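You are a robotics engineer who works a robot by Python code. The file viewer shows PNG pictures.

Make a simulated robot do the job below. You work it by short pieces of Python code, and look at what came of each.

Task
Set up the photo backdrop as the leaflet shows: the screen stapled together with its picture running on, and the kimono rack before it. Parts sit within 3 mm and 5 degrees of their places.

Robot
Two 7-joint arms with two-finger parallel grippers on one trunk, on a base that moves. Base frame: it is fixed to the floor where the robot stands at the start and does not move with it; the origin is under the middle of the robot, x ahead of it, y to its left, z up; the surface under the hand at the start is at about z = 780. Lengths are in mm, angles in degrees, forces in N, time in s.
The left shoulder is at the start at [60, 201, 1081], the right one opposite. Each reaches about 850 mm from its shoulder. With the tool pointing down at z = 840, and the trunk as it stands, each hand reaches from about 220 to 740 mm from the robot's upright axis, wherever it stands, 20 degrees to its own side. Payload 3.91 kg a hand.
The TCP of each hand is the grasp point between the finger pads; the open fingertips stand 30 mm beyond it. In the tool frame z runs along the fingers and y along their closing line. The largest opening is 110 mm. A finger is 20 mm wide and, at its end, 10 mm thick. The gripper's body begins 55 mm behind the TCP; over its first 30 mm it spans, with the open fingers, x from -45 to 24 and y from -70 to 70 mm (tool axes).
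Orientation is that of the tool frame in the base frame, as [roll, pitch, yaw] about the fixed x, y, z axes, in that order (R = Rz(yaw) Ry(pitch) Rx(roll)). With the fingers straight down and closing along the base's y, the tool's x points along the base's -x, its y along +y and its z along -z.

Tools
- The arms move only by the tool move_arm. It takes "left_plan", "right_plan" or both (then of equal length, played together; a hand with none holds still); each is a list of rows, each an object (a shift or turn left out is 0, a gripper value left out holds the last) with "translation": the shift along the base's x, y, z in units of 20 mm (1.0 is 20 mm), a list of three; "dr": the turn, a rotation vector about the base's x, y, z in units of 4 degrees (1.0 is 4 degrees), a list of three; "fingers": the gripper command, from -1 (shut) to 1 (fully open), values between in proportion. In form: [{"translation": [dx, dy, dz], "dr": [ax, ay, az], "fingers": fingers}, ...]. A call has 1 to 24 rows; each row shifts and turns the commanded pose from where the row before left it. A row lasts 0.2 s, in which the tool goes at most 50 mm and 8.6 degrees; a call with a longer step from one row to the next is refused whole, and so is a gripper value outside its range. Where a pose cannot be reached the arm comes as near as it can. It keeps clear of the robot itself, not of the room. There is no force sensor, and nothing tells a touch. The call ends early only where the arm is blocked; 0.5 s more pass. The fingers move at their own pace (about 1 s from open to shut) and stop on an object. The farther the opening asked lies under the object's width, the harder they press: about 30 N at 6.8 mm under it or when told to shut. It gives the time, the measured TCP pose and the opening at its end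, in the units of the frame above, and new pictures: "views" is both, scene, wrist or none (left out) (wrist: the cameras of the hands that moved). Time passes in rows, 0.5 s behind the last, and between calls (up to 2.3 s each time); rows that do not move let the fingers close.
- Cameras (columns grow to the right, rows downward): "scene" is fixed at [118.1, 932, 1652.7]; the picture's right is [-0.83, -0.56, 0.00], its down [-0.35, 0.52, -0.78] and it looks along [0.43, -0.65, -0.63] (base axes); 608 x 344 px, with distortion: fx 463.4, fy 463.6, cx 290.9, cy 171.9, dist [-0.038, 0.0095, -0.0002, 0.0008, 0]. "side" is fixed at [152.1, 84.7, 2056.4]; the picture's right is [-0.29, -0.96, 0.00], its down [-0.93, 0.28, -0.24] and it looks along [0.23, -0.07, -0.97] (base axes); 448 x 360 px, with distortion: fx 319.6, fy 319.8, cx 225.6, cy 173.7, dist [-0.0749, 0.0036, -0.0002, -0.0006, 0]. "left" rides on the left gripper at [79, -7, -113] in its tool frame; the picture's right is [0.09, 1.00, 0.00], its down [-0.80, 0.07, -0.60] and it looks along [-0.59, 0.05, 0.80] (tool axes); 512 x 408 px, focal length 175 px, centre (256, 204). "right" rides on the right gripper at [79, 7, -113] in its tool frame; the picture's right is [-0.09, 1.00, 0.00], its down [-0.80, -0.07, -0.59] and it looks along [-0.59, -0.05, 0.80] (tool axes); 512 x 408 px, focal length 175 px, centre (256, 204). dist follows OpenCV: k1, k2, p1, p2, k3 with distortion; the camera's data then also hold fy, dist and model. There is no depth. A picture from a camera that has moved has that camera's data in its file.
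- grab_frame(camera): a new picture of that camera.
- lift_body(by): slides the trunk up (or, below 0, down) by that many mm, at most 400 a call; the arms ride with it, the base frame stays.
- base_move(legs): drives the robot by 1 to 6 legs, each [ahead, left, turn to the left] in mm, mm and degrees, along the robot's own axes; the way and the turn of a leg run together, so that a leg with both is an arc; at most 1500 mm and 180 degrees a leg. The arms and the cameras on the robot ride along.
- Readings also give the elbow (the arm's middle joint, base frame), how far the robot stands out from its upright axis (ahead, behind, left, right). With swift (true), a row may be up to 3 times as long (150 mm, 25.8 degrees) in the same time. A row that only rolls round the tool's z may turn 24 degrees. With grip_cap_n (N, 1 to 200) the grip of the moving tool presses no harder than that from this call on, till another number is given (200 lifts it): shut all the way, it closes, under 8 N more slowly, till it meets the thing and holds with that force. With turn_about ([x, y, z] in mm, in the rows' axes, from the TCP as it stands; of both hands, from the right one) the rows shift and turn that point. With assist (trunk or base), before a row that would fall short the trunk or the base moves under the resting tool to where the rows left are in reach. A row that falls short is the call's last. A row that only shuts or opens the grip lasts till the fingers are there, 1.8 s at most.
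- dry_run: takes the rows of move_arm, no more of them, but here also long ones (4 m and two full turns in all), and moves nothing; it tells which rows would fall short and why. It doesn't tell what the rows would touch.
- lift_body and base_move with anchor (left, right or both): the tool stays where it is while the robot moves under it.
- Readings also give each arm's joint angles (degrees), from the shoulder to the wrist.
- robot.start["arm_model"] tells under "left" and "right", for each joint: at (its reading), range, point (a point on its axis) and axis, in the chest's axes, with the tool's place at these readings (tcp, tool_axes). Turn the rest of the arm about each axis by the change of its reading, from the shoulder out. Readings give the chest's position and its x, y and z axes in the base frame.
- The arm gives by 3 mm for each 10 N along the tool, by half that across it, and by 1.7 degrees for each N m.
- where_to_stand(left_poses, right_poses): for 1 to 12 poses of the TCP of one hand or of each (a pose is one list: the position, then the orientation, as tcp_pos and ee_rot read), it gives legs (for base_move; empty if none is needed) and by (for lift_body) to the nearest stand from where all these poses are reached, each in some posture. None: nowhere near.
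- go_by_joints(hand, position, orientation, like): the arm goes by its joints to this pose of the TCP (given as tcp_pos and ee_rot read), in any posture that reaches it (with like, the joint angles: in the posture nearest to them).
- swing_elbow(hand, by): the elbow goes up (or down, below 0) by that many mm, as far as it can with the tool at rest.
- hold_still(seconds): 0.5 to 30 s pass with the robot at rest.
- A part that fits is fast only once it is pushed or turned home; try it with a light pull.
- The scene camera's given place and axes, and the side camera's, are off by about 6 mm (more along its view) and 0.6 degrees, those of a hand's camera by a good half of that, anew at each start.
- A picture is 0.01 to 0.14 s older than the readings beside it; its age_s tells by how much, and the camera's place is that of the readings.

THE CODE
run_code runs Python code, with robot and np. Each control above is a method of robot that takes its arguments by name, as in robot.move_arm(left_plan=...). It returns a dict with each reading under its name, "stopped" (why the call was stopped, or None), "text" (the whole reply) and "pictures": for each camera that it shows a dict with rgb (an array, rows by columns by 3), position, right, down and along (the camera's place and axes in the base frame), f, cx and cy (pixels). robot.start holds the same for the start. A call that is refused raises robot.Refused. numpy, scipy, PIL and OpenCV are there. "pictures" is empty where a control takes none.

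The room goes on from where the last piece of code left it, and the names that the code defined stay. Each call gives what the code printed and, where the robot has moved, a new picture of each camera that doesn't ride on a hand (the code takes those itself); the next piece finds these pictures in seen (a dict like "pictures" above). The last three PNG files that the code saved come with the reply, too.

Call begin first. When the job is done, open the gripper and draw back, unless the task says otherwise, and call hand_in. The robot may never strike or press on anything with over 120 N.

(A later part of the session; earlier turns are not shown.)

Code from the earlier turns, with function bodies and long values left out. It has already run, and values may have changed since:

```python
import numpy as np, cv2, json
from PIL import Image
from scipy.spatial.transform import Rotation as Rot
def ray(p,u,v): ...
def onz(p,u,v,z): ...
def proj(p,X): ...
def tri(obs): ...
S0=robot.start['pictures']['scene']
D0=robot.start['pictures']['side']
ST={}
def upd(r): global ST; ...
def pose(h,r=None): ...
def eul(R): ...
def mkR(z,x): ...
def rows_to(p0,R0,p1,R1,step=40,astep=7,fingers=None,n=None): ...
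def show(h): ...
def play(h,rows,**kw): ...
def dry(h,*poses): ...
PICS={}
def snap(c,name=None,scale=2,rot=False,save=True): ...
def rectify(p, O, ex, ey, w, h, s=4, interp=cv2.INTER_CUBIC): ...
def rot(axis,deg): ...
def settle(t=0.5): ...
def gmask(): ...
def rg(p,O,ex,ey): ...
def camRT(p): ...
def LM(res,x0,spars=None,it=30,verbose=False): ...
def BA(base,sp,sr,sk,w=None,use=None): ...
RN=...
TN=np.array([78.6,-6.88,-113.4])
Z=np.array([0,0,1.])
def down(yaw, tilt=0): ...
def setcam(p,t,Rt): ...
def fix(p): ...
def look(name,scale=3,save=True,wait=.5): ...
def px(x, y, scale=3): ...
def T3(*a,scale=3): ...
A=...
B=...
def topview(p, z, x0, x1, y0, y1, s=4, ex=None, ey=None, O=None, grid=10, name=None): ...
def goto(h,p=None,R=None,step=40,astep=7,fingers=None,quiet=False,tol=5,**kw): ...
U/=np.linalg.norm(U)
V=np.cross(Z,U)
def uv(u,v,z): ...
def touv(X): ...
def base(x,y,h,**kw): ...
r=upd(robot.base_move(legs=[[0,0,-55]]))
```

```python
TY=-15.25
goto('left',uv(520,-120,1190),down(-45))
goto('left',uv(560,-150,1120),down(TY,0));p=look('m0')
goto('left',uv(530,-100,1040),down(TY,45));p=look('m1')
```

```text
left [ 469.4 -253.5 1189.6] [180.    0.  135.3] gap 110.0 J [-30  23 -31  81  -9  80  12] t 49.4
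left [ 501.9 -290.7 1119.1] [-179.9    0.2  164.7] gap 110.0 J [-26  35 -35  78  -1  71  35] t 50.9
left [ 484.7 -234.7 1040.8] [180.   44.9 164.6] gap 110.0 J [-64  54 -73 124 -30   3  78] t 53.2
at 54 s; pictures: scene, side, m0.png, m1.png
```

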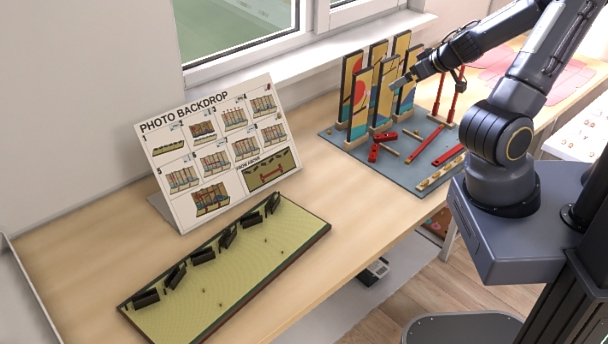

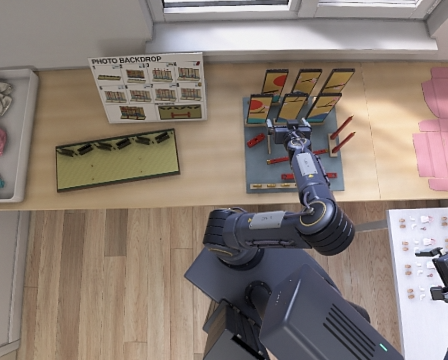

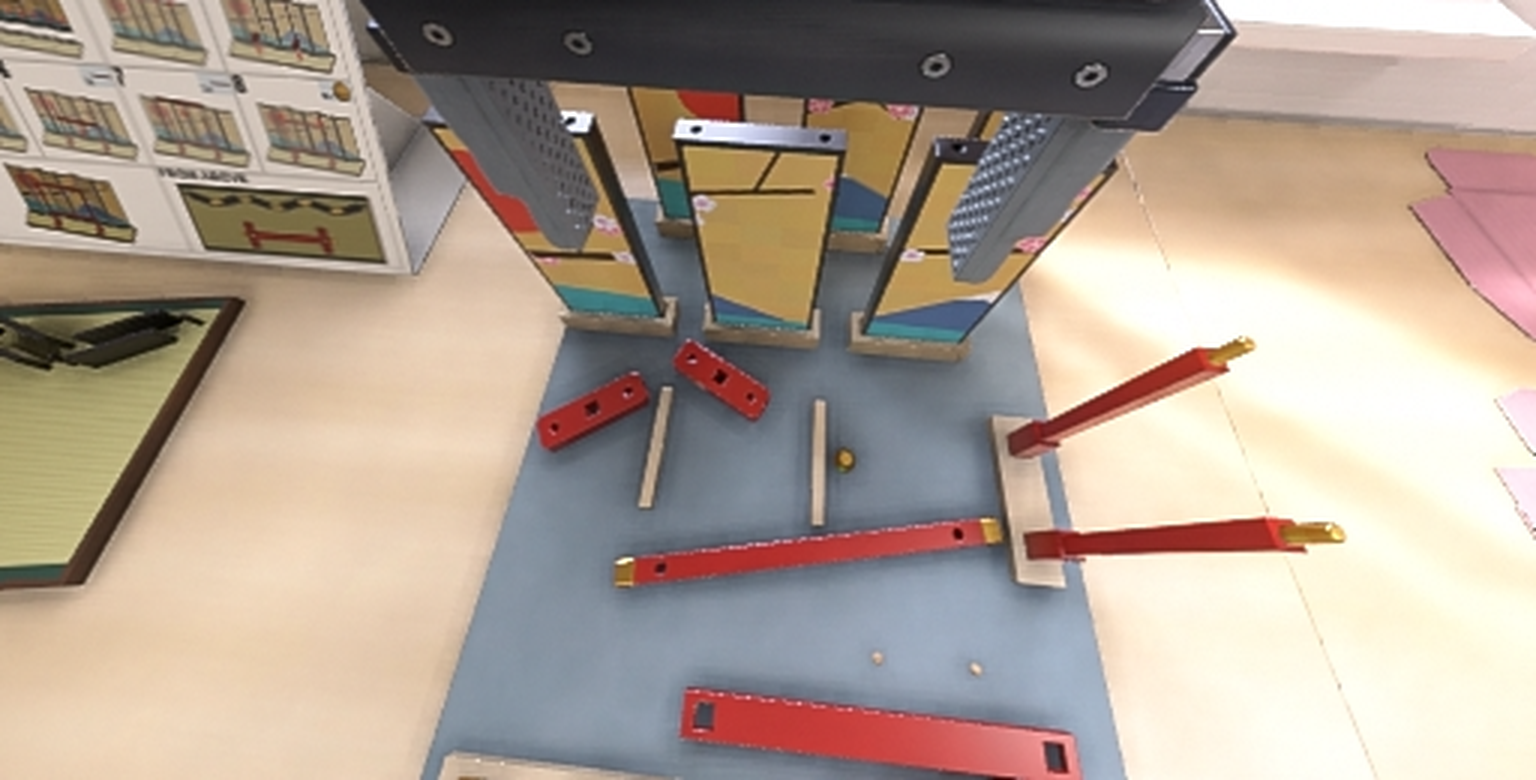

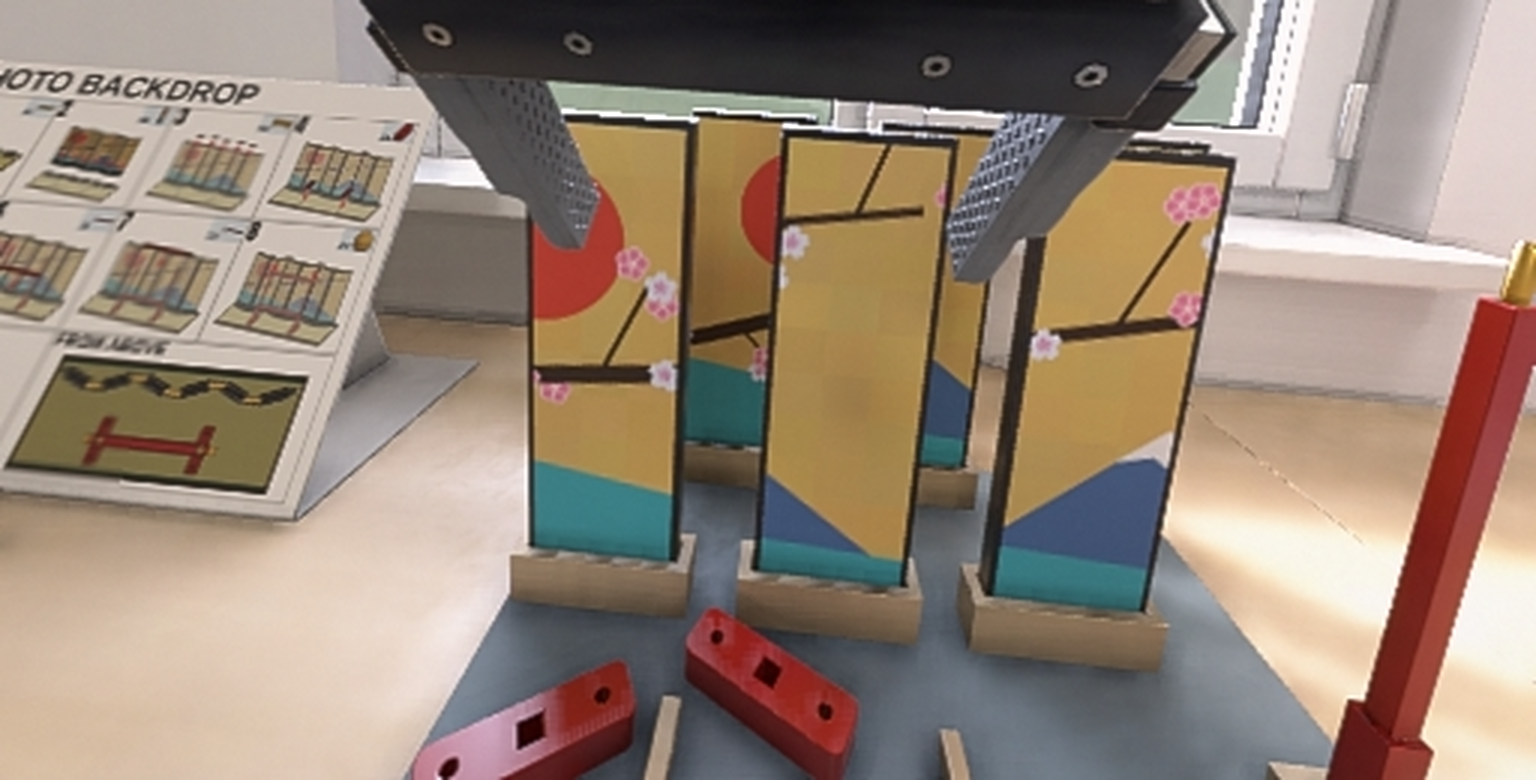

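```python
for a,b in [((675,138),(780,131)),((844,149),(958,142)),((709,317),(754,571)),((812,328),(907,586)),((704,333),(738,607)),((691,357),(716,636)),((751,397),(826,711)),((628,392),(603,694))]:
    X,e=T3(('m0',*a),('m1',*b));print(touv(X),e)
goto('left',uv(600,-100,1130),down(TY,0))
goto('left',uv(720,-90,1090),down(TY,0));p=look('m2')
goto('left',uv(720,-220,1090),down(TY,0));p=look('m3')
```

```text
[ 632.88  -99.82 1045.22] [0.42, 0.42]
[ 632.36 -179.   1046.06] [0.72, 0.72]
[634.86 -98.76 812.33] [2.78, 2.78]
[ 633.18 -180.95  814.08] [0.25, 0.25]
[626.61 -93.28 797.96] [1.36, 1.36]
[604.21 -85.98 805.74] [0.18, 0.18]
[ 578.28 -136.85  806.78] [0.14, 0.14]
[573.25 -42.94 808.61] [0.05, 0.05]
left [ 551.6 -253.2 1132.8] [179.8  -0.1 164.8] gap 110.0 J [-18  33 -34  74  -2  74  29] t 55.5
left [ 673.4 -277.6 1086.6] [-179.9    0.2  164.9] gap 110.0 J [  1  52 -30  42   4  83  19] t 56.9
left [ 644.4 -375.8 1090.3] [-179.9    0.3  165. ] gap 110.0 J [  2  72 -27   4   6 102  30] t 58.7
time: 58.7
left_tcp_pos: [644.4, -375.8, 1090.3]
left_ee_rot: [-179.9, 0.3, 165.0]
left_finger_gap: 110.0
left_joint angles: [2.3, 72.0, -27.2, 3.6, 6.1, 102.1, 29.7]
left_elbow: [428.1, -159.5, 1229.7]
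left hand out of reach, approached as far as the arm can: row 4 (row 4: joint 4 at its end (1 is at the shoulder); short by 27.0 mm and 0.0 degrees)
right_tcp_pos: [-71.3, -411.4, 1232.4]
right_ee_rot: [-179.9, 0.5, 96.4]
right_finger_gap: 110.1
right_joint angles: [-11.9, -14.9, -6.8, 106.4, -22.0, 90.0, 35.6]
right_elbow: [-276.6, -174.7, 1434.7]
left joints allow a turn about the tool's z of: [200.0, -140.0]
trunk travel left (down, up): [-580.0, 10.0]
robot x, y, heading: [1.5, -0.7, -53.7]
stands out: [739.0, 287.0, 358.0, 395.0]
chest position: [1.0, -2.2, 1135.9]
chest axes: [[0.5931, -0.8051, -0.0018], [0.8051, 0.5931, 0.0001], [0.001, -0.0015, 1.0]]
Traceback (most recent call last):
  File "code16", line 6, in <module>
    goto('left',uv(720,-220,1090),down(TY,0));p=look('m3')
    ~~~~^^^^^^^^^^^^^^^^^^^^^^^^^^^^^^^^^^^^^
  File "code13", line 9, in goto
    print(r['text']);raise RuntimeError('fell short')
                     ^^^^^^^^^^^^^^^^^^^^^^^^^^^^^^^^
RuntimeError: fell short
at 59 s; pictures: scene, side, m2.png
```

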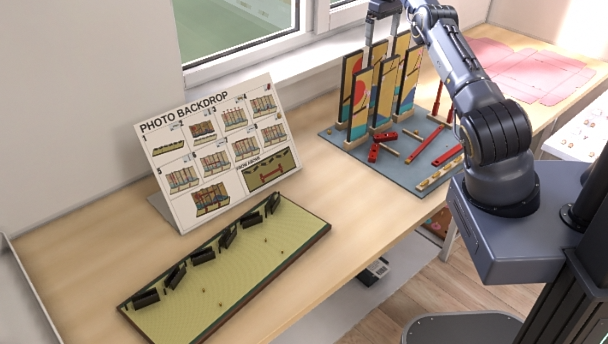

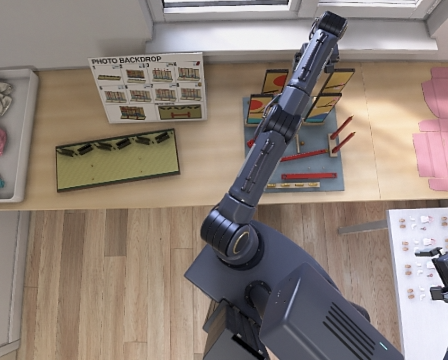

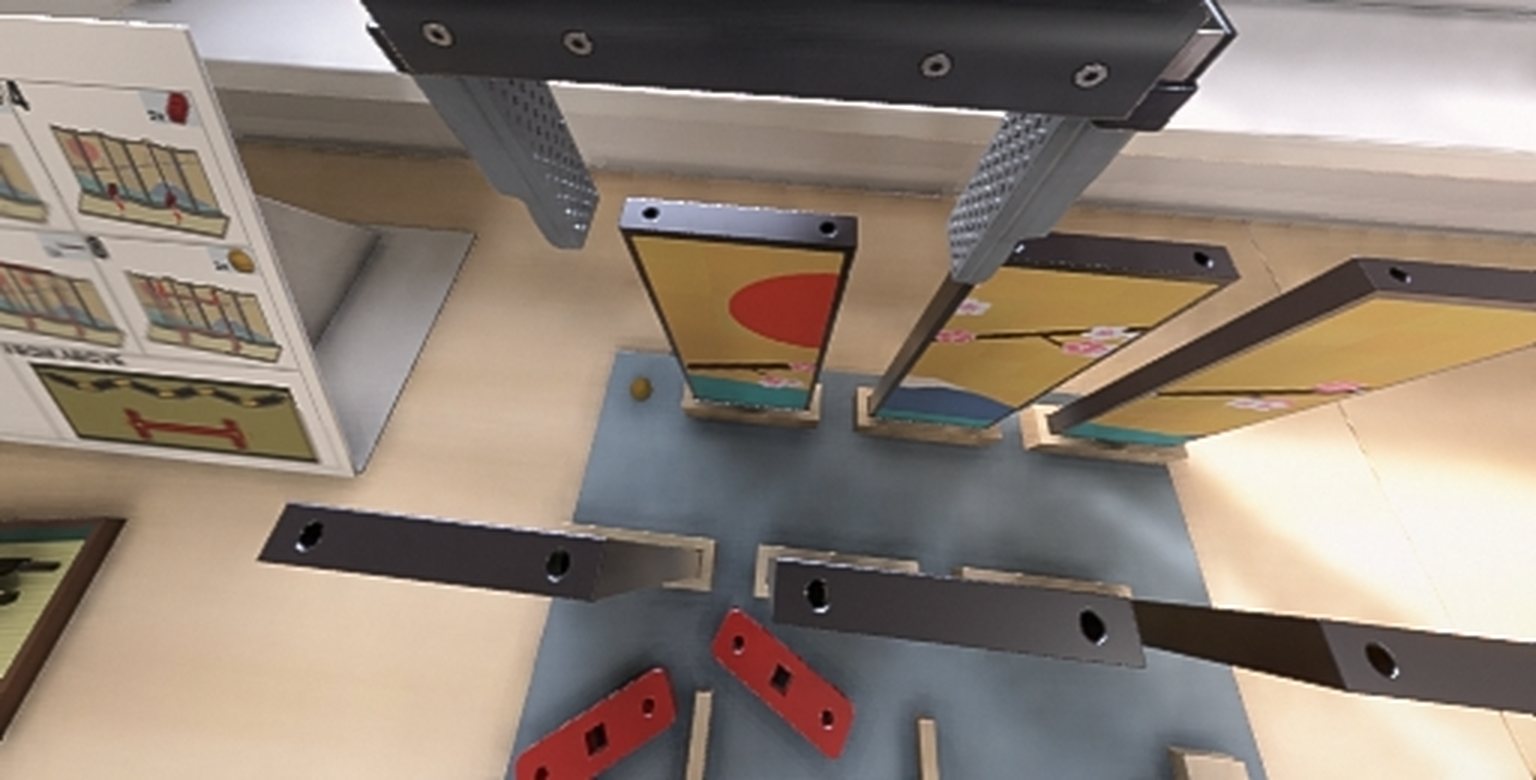

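```python
p=look('m3',save=False)
goto('left',uv(690,-160,1110),down(TY,0))
a=topview(PICS['m2'],1045.5,610,770,-260,40,s=5,ex=U,name='t2')
a=topview(PICS['m3'],1045.5,610,770,-370,-70,s=5,ex=U,name='t3')
```

```text
left [ 623.  -337.1 1109.8] [179.9   0.  164.4] gap 110.0 J [ -6  54 -29  38   3  87  27] t 60.3
at 60 s; pictures: scene, side, t2.png, t3.png
```

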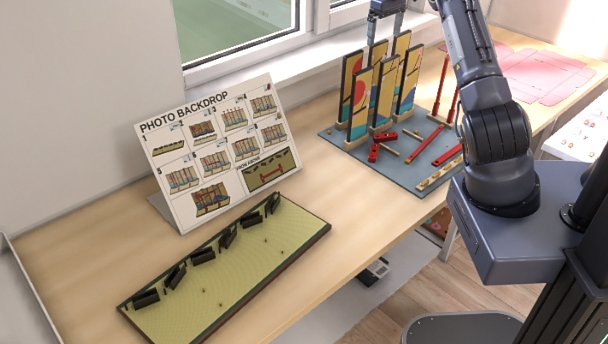

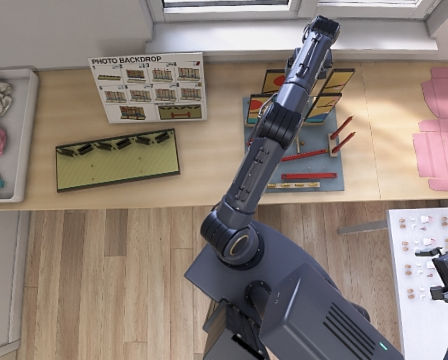

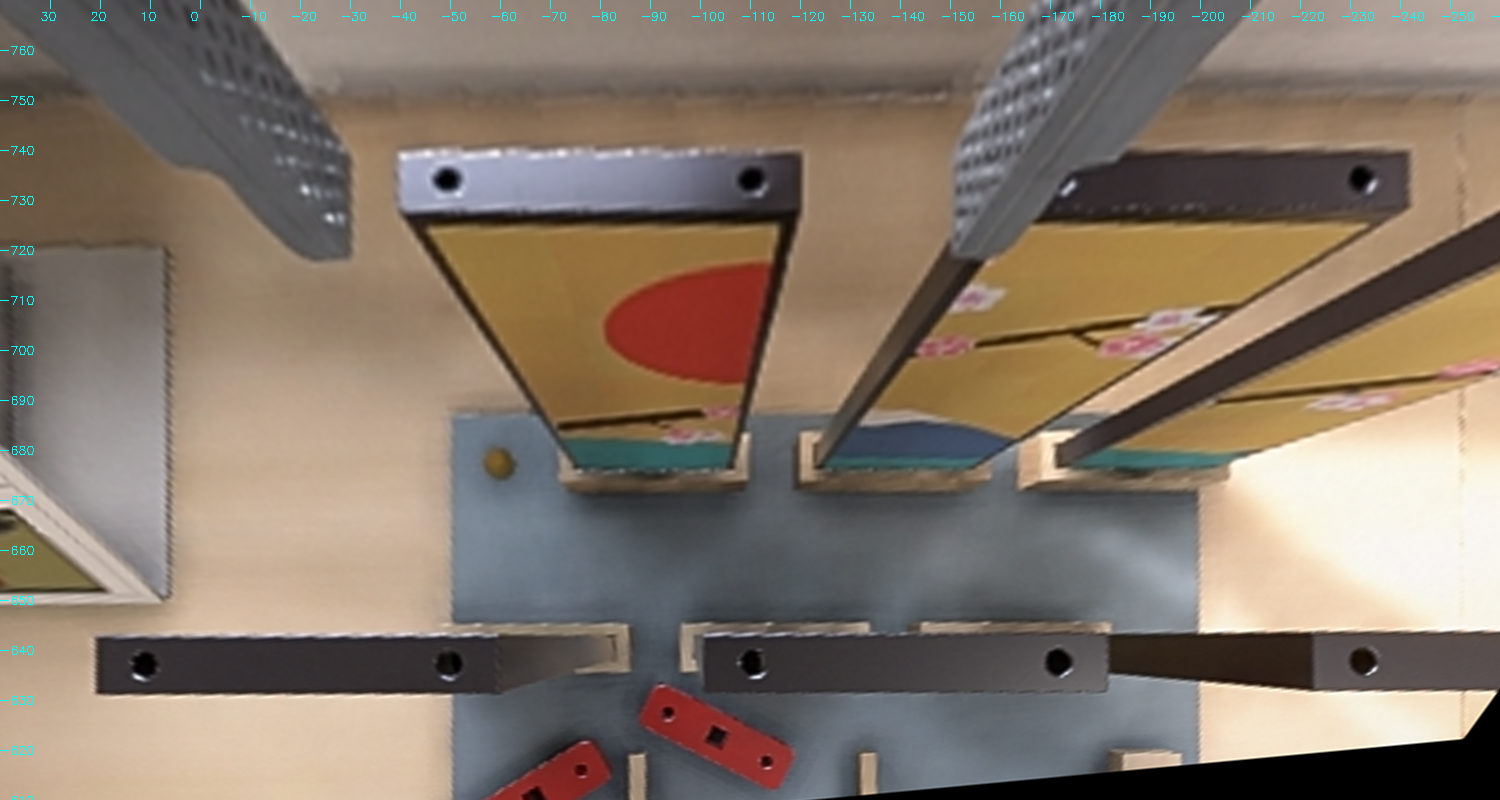

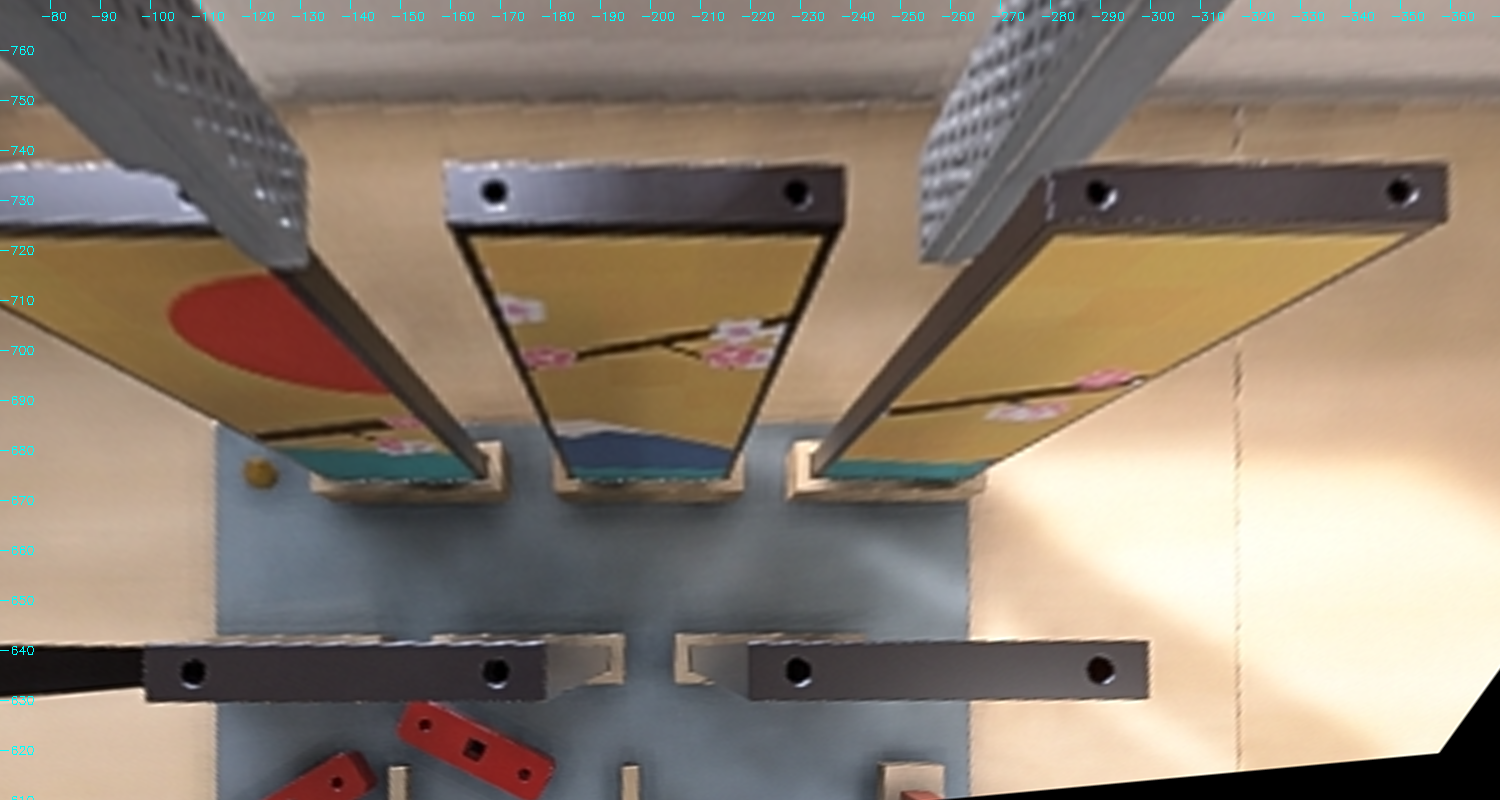

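```python
for n in ('m0','m1','m2','m3'):
    p=PICS[n];Rc,tc=p['raw'];R1=Rc@RN.T;print(n,touv(p['tcp'][0]),touv(tc-R1@TN),eul(p['tcp'][1]),eul(R1),p['age_s'])
by=np.array([752.6-686.0,646.8-149.9,0]);by/=np.linalg.norm(by);bx=np.cross(by,Z);print(bx,np.degrees(np.arctan2(bx[1],bx[0])))
BO=np.array([686.04,149.86,0])
a=topview(PICS['b1'],820,-70,10,-10,190,s=8,ex=bx,O=BO)
b=topview(PICS['b2'],820,-70,10,70,270,s=8,ex=bx,O=BO)
Image.fromarray(np.clip(np.vstack([a,b])*1.5,0,255).astype(np.uint8)).save('t1.png')
a=topview(PICS['b1'],797,-70,10,-10,190,s=8,ex=bx,O=BO)
b=topview(PICS['b2'],797,-70,10,70,270,s=8,ex=bx,O=BO)
Image.fromarray(np.clip(np.vstack([a,b])*1.5,0,255).astype(np.uint8)).save('t2.png')
```

```text
m0 [ 560.63 -148.72 1119.2 ] [ 560.69 -149.18 1118.93] [-179.9    0.2  164.4] [-179.92    0.25  164.58] 0.015
m1 [ 529.7  -99.1 1040.6] [ 528.81 -100.31 1040.92] [179.8  44.7 164.5] [179.86  44.8  164.47] 0.039
m2 [ 722.92  -90.81 1086.4 ] [ 722.74  -90.59 1086.46] [-179.9    0.2  164.9] [-179.94    0.27  165.  ] 0.041
m3 [ 720.69 -193.3  1090.2 ] [ 720.11 -192.9  1088.53] [-179.9    0.3  164.9] [-179.98    0.24  165.  ] 0.014
[ 0.99 -0.13  0.  ] -7.633914462322879
at 60 s; pictures: t1.png, t2.png
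```

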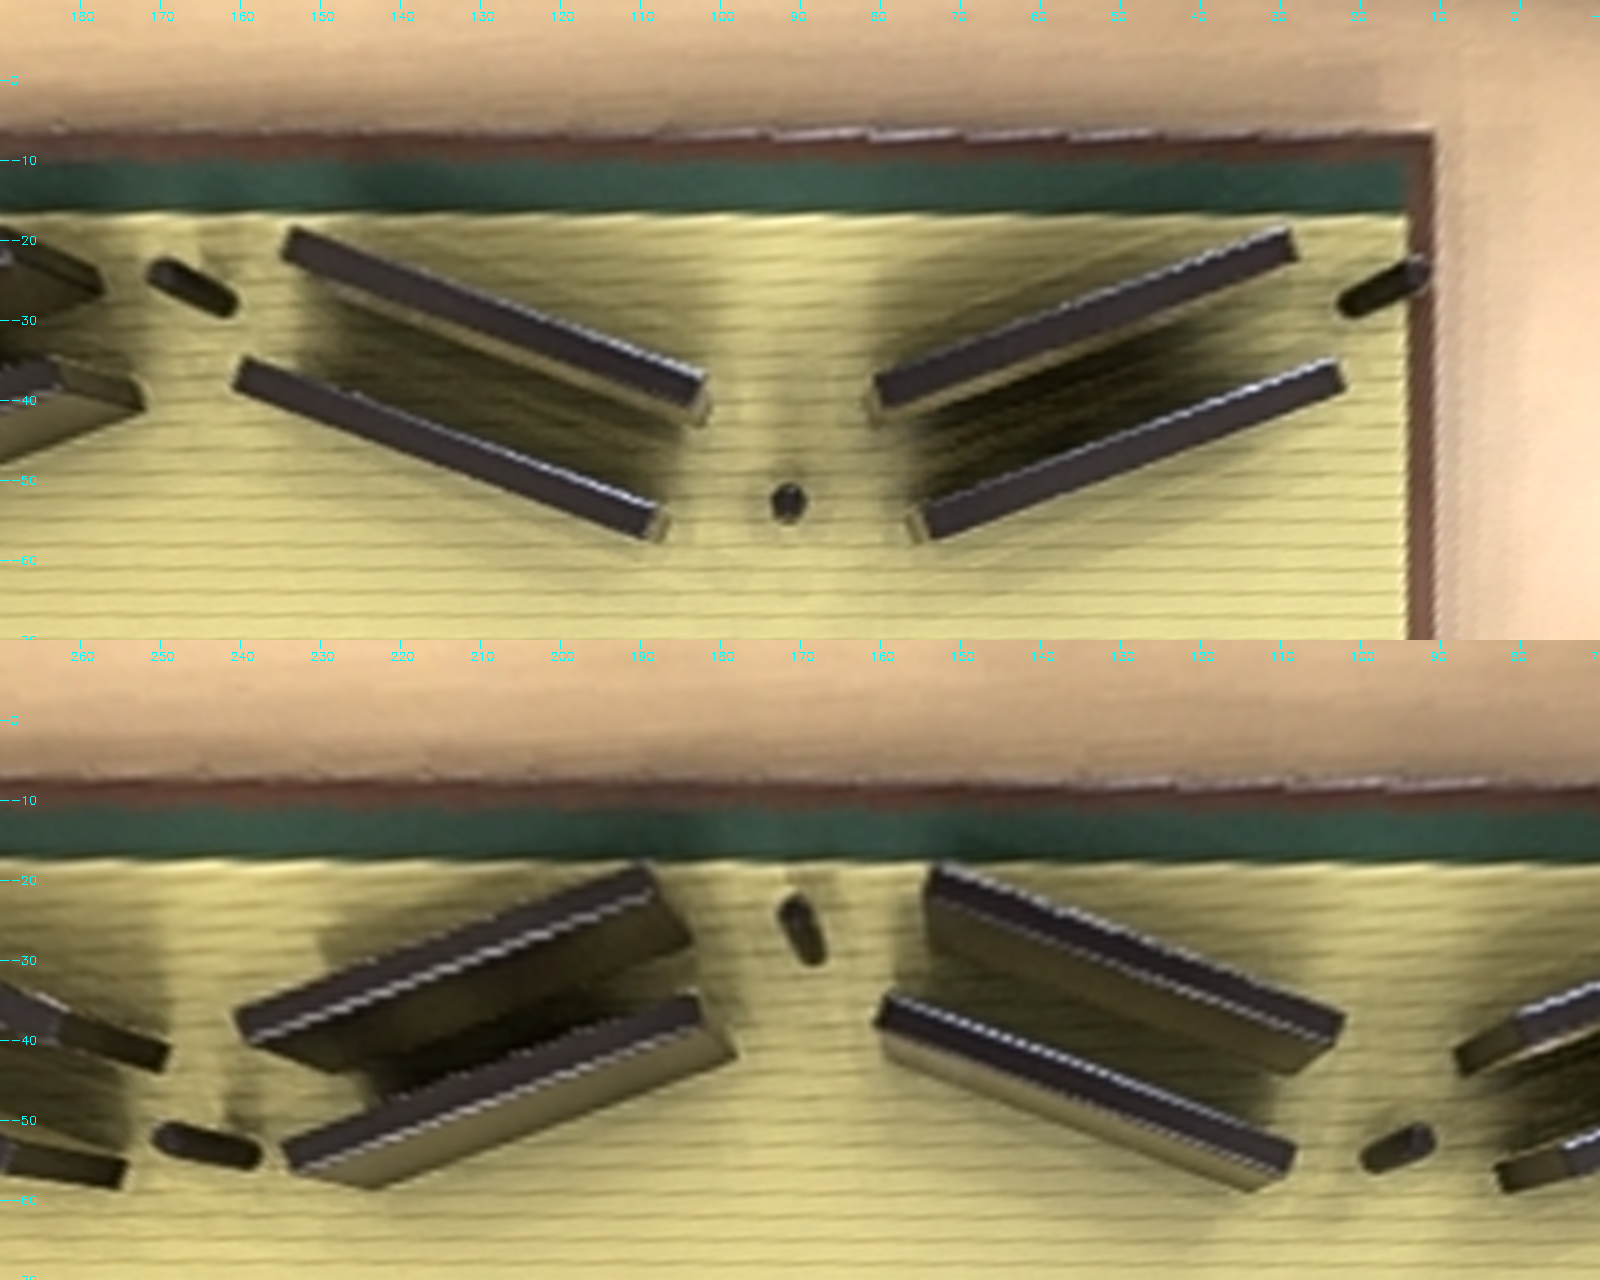

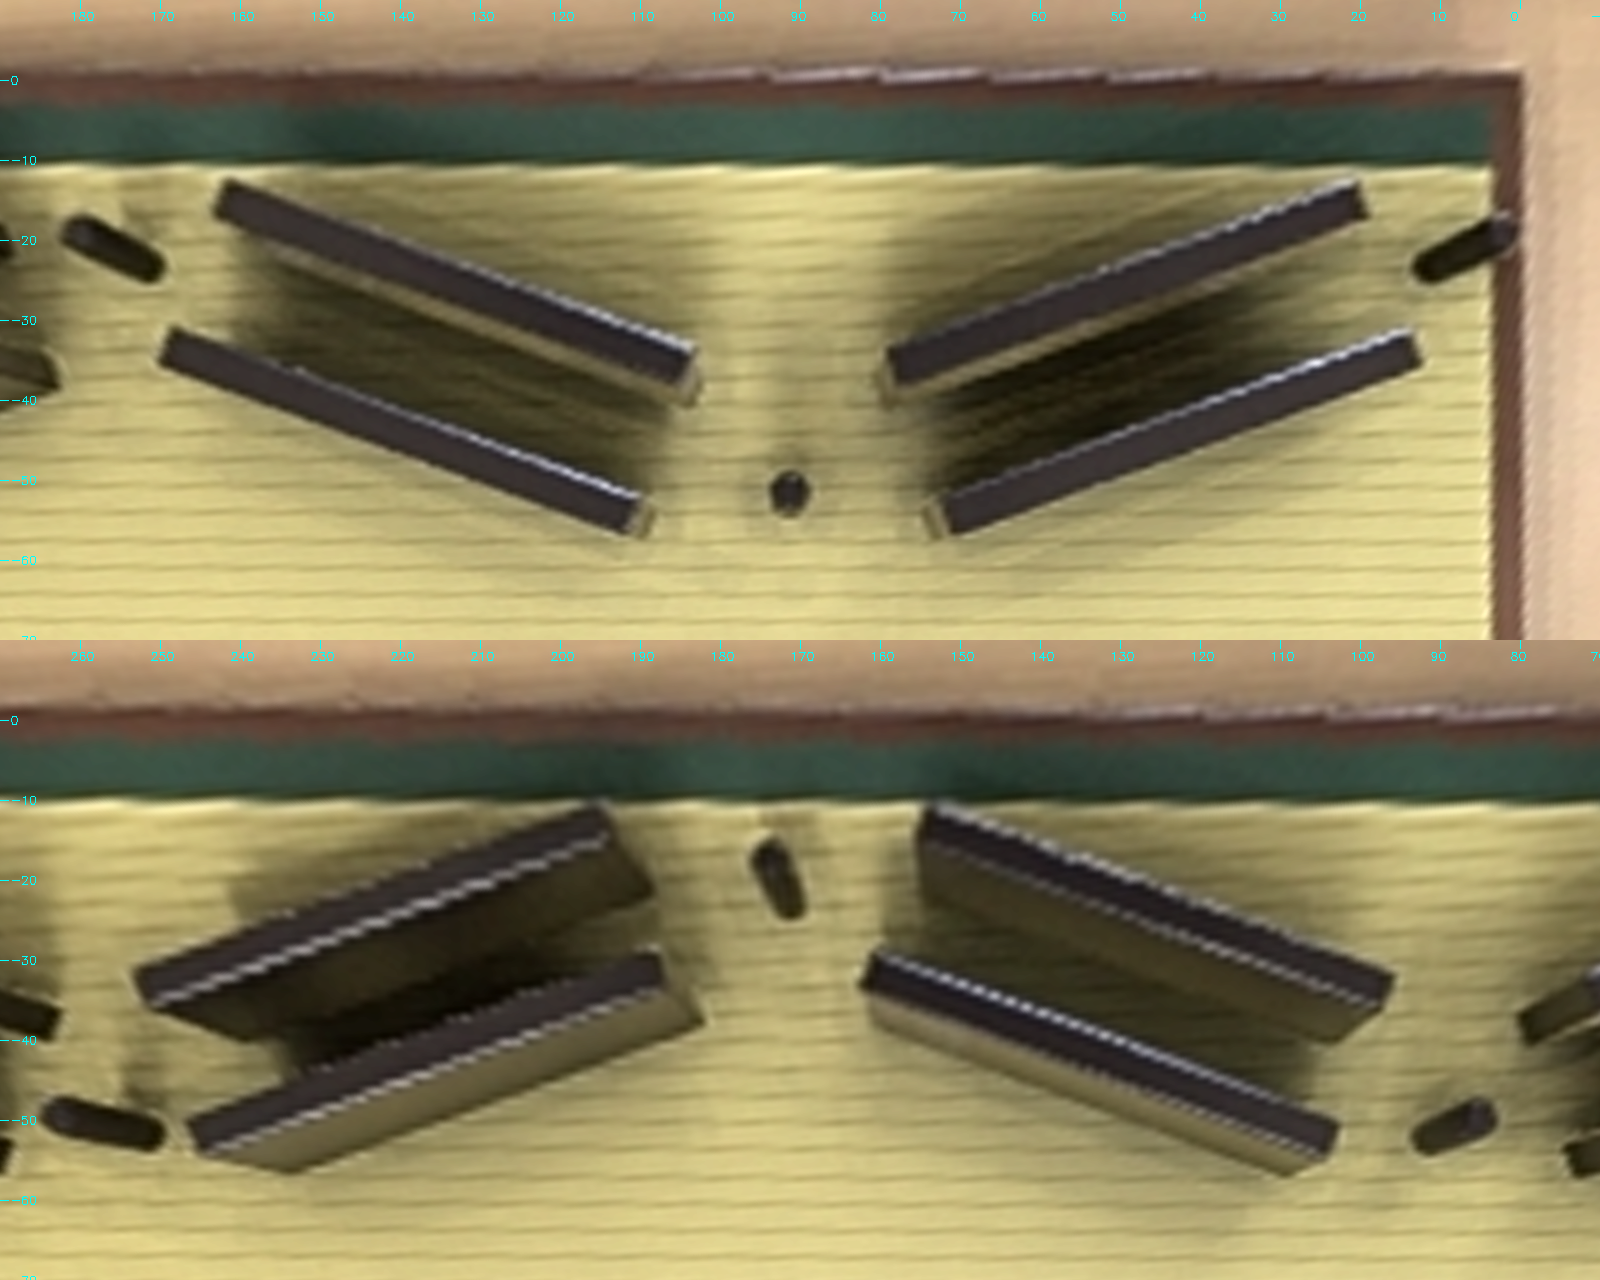

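```python
from scipy.ndimage import map_coordinates,gaussian_filter1d
def gray(p,w=(.3,.5,.2)): return p['rgb'].astype(float)@np.array(w)
def meas(p,G,A,B,pol,rng=3.,sp=2.,minc=8,mask=None):
    # edge along A->B ; pol: 3D direction in which picture gets brighter (or None)
    A=np.array(A,float);B=np.array(B,float)
    za=(A-p['position'])@p['along'];zb=(B-p['position'])@p['along']
    if za<20 or zb<20: return None
    a,b=proj(p,[A,B]);L=np.linalg.norm(b-a);n=max(1,int(L/sp))
    if L>3000 or L<.5: return None
    s=(np.arange(n)+.5)/n;t=s*za/(s*za+(1-s)*zb)
    X=A+t[:,None]*(B-A);q=a+s[:,None]*(b-a);tg=(b-a)/L;nr=np.array([-tg[1],tg[0]])
    if pol is not None:
        M=(A+B)/2;d=proj(p,M+np.array(pol)*.1)[0]-proj(p,M)[0]
        if d@nr<0: nr=-nr
    ok=(q[:,0]>rng+2)&(q[:,0]<G.shape[1]-3-rng)&(q[:,1]>rng+2)&(q[:,1]<G.shape[0]-3-rng)
    if mask is not None: ok&=mask[np.clip(q[:,1],0,407).astype(int),np.clip(q[:,0],0,511).astype(int)]>0
    if not ok.any(): return None
    X,q,t=X[ok],q[ok],t[ok]
    o=np.arange(-rng-1.5,rng+1.51,.25)
    P=np.zeros((len(q),len(o)))
    for k in(-.67,0,.67):
        c=q[:,None]+o[None,:,None]*nr+k*tg;P+=map_coordinates(G,[c[...,1],c[...,0]],order=1,mode='nearest')/3
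    g=gaussian_filter1d(P,2,axis=1,order=1)*4
    if pol is None: g=abs(g)
    i=6+np.argmax(g[:,6:-6],1);r=np.arange(len(q))
    y0,y1,y2=g[r,i-1],g[r,i],g[r,i+1];den=y0-2*y1+y2
    ok=(y1>minc)&(y1>=y0)&(y1>=y2)&(den<0)
    off=o[i]+.25*np.where(ok,(y0-y2)/(2*np.where(den<0,den,-1)),0)
    if not ok.any(): return None
    return dict(t=t[ok],X=X[ok],q=(q+off[:,None]*nr)[ok],n=np.tile(nr,(ok.sum(),1)),off=off[ok],g=y1[ok])
def fit(model,x0,sig,views,rngs=(4,2.5,1.5),spx=.3,verbose=False):
    # model(x)-> list over views of (cam, [(A,B,pol,chan)...]); views: list of (p,mask)
    x=np.array(x0,float);x0=x.copy();sig=np.array(sig,float);Gs={}
    for rng in rngs:
        ms=[]
        for vi,(cam,segs) in enumerate(model(x)):
            for si,(A,B,pol,ch) in enumerate(segs):
                if (vi,ch) not in Gs: Gs[vi,ch]=gray(cam,ch)
                m=meas(cam,Gs[vi,ch],A,B,pol,rng,mask=views[vi])
                if m: ms.append((vi,si,m))
        def raw(x):
            M=model(x);out=[]
            for vi,si,m in ms:
                cam,segs=M[vi];a,b=proj(cam,[segs[si][0],segs[si][1]]);tg=(b-a)/np.linalg.norm(b-a);nr=np.array([-tg[1],tg[0]])
                if nr@m['n'][0]<0: nr=-nr
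                out.append((m['q']-a)@nr)
            return np.concatenate(out)
        w=np.ones(len(raw(x)))
        for c in (rng,rng/2,.6):
            r=raw(x);w=1/np.sqrt(1+(r/c)**2)**2
            x,_,H=LM(lambda x:np.r_[raw(x)*w/spx,(x-x0)/sig],x,it=4)
    r=raw(x);k=0;rep=[]
    for vi,si,m in ms:
        n=len(m['t']);m['r']=r[k:k+n];rep.append((vi,si,n,round(float(np.median(r[k:k+n])),2)));k+=n
    if verbose: print(rep)
    return x,dict(sd=np.sqrt(np.diag(np.linalg.inv(H))),mad=np.median(abs(r)),n=len(r),ms=ms,rep=rep)
def overlay(p,segs,name,box=None,scale=4,ms=None,gain=1.,pts=None):
    x0,y0,x1,y1=box or (0,0,512,260)
    im=cv2.resize(p['rgb'][y0:y1,x0:x1],None,fx=scale,fy=scale,interpolation=cv2.INTER_CUBIC)
    im=np.clip(im*gain,0,255).astype(np.uint8)
    f=lambda q:tuple(np.round(((np.array(q)-[x0,y0]+.5)*scale-.5)*16).astype(int).tolist())
    for s_ in segs:
        if min((np.array(s_[0])-p['position'])@p['along'],(np.array(s_[1])-p['position'])@p['along'])<20: continue
        a,b=proj(p,[s_[0],s_[1]]);cv2.line(im,f(a),f(b),(0,255,255),1,cv2.LINE_AA,4)
    for m in ms or []:
        for q in m[2]['q']: cv2.circle(im,f(q),16,(255,0,255),-1,cv2.LINE_AA,4)
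    if pts is not None:
        for q in proj(p,pts): cv2.circle(im,f(q),24,(0,255,0),-1,cv2.LINE_AA,4)
    im=im[::-1,::-1]
    if name: Image.fromarray(im).save(name+'.png')
    return im
LUM=(.3,.5,.2)
def shift(h,d,dr=(0,0,0),n=1,pad=0,**kw):
    rows=[{'translation':(np.array(d,float)/n/20).tolist(),'dr':(np.array(dr,float)/n/4).tolist()} for _ in range(n)]+[{}]*pad
    return play(h,rows,**kw)
def blob(p,X,z=None,r=4,ch=LUM,dark=True,ref=None):
    # centre of a dark/bright spot near X in the horizontal plane through X
    X=np.array(X,float)
    for it in range(4):
        q=dict(p);q['rgb']=gray(p,ch).astype(np.float32)
        im=rectify(q,X+np.array([-r*1.5,-r*1.5,0]),[1,0,0],[0,1,0],3*r,3*r,6,cv2.INTER_LINEAR)
        gx,gy=np.meshgrid((np.arange(im.shape[1])+.5)/6-1.5*r,(np.arange(im.shape[0])+.5)/6-1.5*r);rr=np.hypot(gx,gy)
        if not dark: im=-im
        bg=np.median(im[(rr>r)&(rr<1.3*r)]);lo=im[rr<r].min()
        w=np.clip((bg-im)/(bg-lo+1e-6)-.3,0,.4)*(rr<r)
        if w.sum()==0: return None
        X=X+np.array([(w*gx).sum(),(w*gy).sum(),0])/w.sum()
    return X
goto('left',uv(690,-140,1100),down(TY,0))
p0=look('k0',save=False)
H0=[uv(636.5,-109.5,1046),uv(636.5,-170.5,1046)]
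def hol(p):
    q=dict(p);setcam(q,*p0['T']);return np.array([touv(blob(q,h,r=4.5)) for h in H0])
h0=hol(p0);print(h0)
tot=np.zeros(3)
for d in [(0,0,0),(0,0,0),(.5,0,0),(.5,0,0),(0,-.5,0),(0,-.5,0),(-1,0,0),(0,1,0),(0,0,0)]:
    shift('left',uv(*d));tot+=d;p=look('k',save=False);h=hol(p)
    print(tot,'vis',(h0-h).mean(0)[:2],'sep',round(h[0,1]-h[1,1],2),'read',touv(p['T'][0]-p0['T'][0]),touv(p['tcp'][0]-p0['tcp'][0]))
```

```text
left [ 627.9 -312.1 1099.9] [-179.7   -0.5  164.9] gap 110.0 J [ -5  51 -29  45   3  83  25] t 61.0
[[ 636.17 -107.99 1046.  ]
 [ 636.52 -168.17 1046.  ]]
[0. 0. 0.] vis [ 0.04 -0.21] sep 60.32 read [ 0.02 -0.09 -0.  ] [ 0.03 -0.1   0.  ]
[0. 0. 0.] vis [ 0.03 -0.21] sep 60.32 read [ 0.02 -0.09 -0.  ] [ 0.03 -0.1   0.  ]
[0.5 0.  0. ] vis [ 0.79 -1.05] sep 59.91 read [ 1.78 -3.12  0.07] [ 2.27 -3.01  0.1 ]
[1. 0. 0.] vis [ 0.9  -1.02] sep 59.93 read [ 1.83 -3.06  0.13] [ 2.24 -2.91  0.1 ]
[ 1.  -0.5  0. ] vis [ 0.96 -1.01] sep 59.96 read [ 1.83 -3.07  0.13] [ 2.24 -2.91  0.1 ]
[ 1. -1.  0.] vis [ 0.23 -2.02] sep 60.03 read [-0.03 -4.    1.09] [ 0.47 -4.02  0.4 ]
[ 0. -1.  0.] vis [-1.01 -2.21] sep 59.7 read [-0.63 -3.25  1.15] [ 0.32 -3.44  0.8 ]
[0. 0. 0.] vis [-0.75 -1.  ] sep 59.75 read [-0.34 -2.44  1.66] [ 1.08 -2.82  1.1 ]
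[0. 0. 0.] vis [-0.7  -1.02] sep 59.69 read [-0.38 -2.45  1.66] [ 0.98 -2.84  1.1 ]
at 70 s; pictures: scene, side
```

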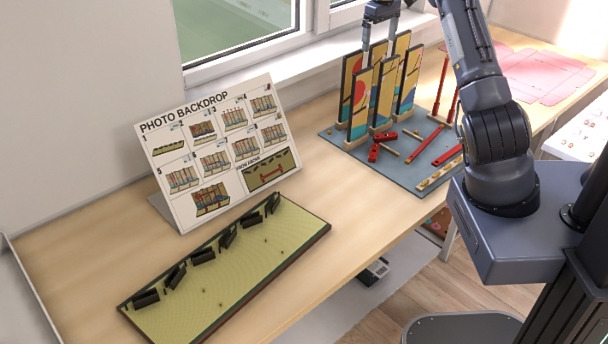

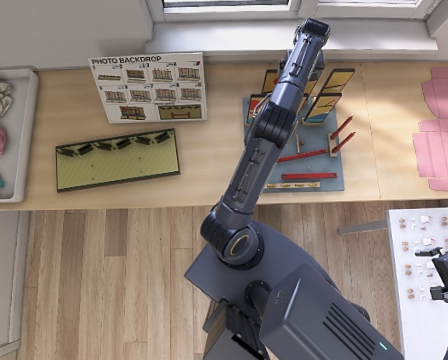

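```python
def stand(u,v,h=None):
    x0,y0,h0=ST['robot x, y, heading'];legs=[]
    if h is not None and abs(h+TY-h0)>2.5:
        r=upd(robot.base_move(legs=[[0,0,h+TY-h0]]))
        if r['stopped']: print(r['text']);raise RuntimeError('base stopped')
        x0,y0,h0=ST['robot x, y, heading']
    d=uv(u,v,0)[:2]-[x0,y0];th=np.radians(h0)
    if np.linalg.norm(d)>8:
        r=upd(robot.base_move(legs=[[float(d@[np.cos(th),np.sin(th)]),float(d@[-np.sin(th),np.cos(th)]),0]]))
        if r['stopped']: print(r['text']);raise RuntimeError('base stopped')
    x0,y0,h0=ST['robot x, y, heading'];print('stand',touv(np.array([x0,y0,0]))[:2],round(h0-TY,1),'tcp',touv(pose('left')[0]))
goto('left',uv(540,20,1120),down(TY-20,0))
stand(-50,430,-45)
print(ST['text'])
```

```text
left [ 525.3 -122.5 1118.8] [-180.     0.3  145.1] gap 110.0 J [-18  12 -35  99 -13  65   7] t 71.9
stand [-55.22 429.29] -44.9 tcp [ 485.74  389.64 1120.5 ]
time: 75.4
left_tcp_pos: [571.1, 248.2, 1120.5]
left_ee_rot: [-179.7, 0.5, 138.3]
left_finger_gap: 110.0
left_joint angles: [-17.6, 12.4, -35.0, 98.8, -13.2, 65.4, 7.1]
left_elbow: [380.2, 460.9, 1453.6]
right_tcp_pos: [-54.5, 31.0, 1233.5]
right_ee_rot: [-179.9, 0.6, 89.7]
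right_finger_gap: 110.1
right_joint angles: [-11.9, -14.7, -6.8, 106.2, -22.0, 89.9, 35.6]
right_elbow: [-234.0, 284.1, 1438.6]
trunk travel left (down, up): [-579.0, 11.0]
robot x, y, heading: [59.6, 428.7, -60.1]
stands out: [455.0, 287.0, 422.0, 392.0]
chest position: [64.3, 429.5, 1136.2]
chest axes: [[0.495, -0.8689, 0.0012], [0.8689, 0.495, -0.0016], [0.0008, 0.0018, 1.0]]
at 75 s; pictures: scene, side
```

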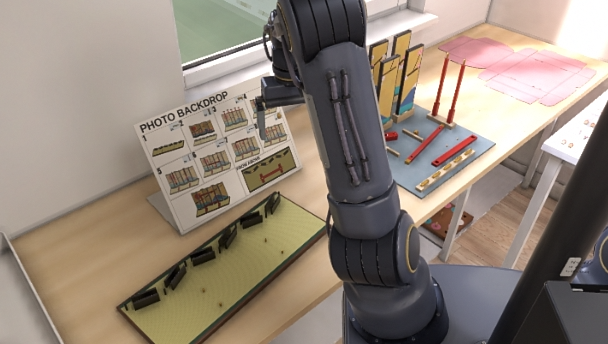

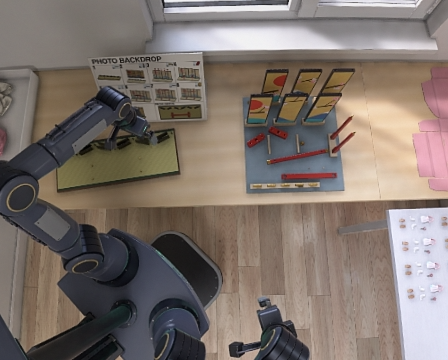

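```python
BP=np.array([621.8,412.3,797.,-7.7])
def bw(x,y,z=0,B=None):
    B=BP if B is None else B;c,s_=np.cos(np.radians(B[3])),np.sin(np.radians(B[3]))
    return np.array([B[0]+c*x-s_*y,B[1]+s_*x+c*y,B[2]+z])
goto('left',bw(50,0,240),down(-8,0));p=look('b4')
goto('left',bw(110,0,90),down(-8,0));p=look('b5',save=False)
goto('left',bw(110,160,90),down(-8,0));p=look('b6')
goto('left',bw(10,120,90),down(-8,0));p=look('b7')
goto('left',bw(10,-120,90),down(-8,0));p=look('b8',save=False)
goto('left',bw(50,-200,90),down(-98,0));p=look('b9',save=False)
goto('left',bw(50,0,90),down(-98,0));p=look('b10',save=False)
```

```text
left [ 671.1  401.  1035.5] [179.9  -0.2 172. ] gap 110.0 J [  8  18 -45  99   0  52   2] t 77.2
left [731.1 398.4 887.9] [-180.    -0.2  171.9] gap 110.0 J [ 29  42 -33  87  15  40  -9] t 79.3
left [754.  558.3 888.5] [-179.9    0.1  172.3] gap 110.0 J [ 52  40 -29  81  17  44 -29] t 81.3
left [647.  530.6 885.3] [-180.     0.1  171.8] gap 110.0 J [ 45  30 -30 108  17  27 -31] t 83.5
left [614.7 291.6 887.9] [179.9   0.1 171.8] gap 110.0 J [  4  42 -39 106  17  29   6] t 85.9
left [643.7 203.1 887.5] [179.9  -0.1  82. ] gap 110.0 J [ 14  46 -16  89 -11  38 -54] t 89.7
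left [673.1 407.6 888.6] [179.9   0.   82.1] gap 110.0 J [ 40  33 -14 102  -9  31 -81] t 91.9
at 92 s; pictures: scene, side, b4.png, b6.png, b7.png
```

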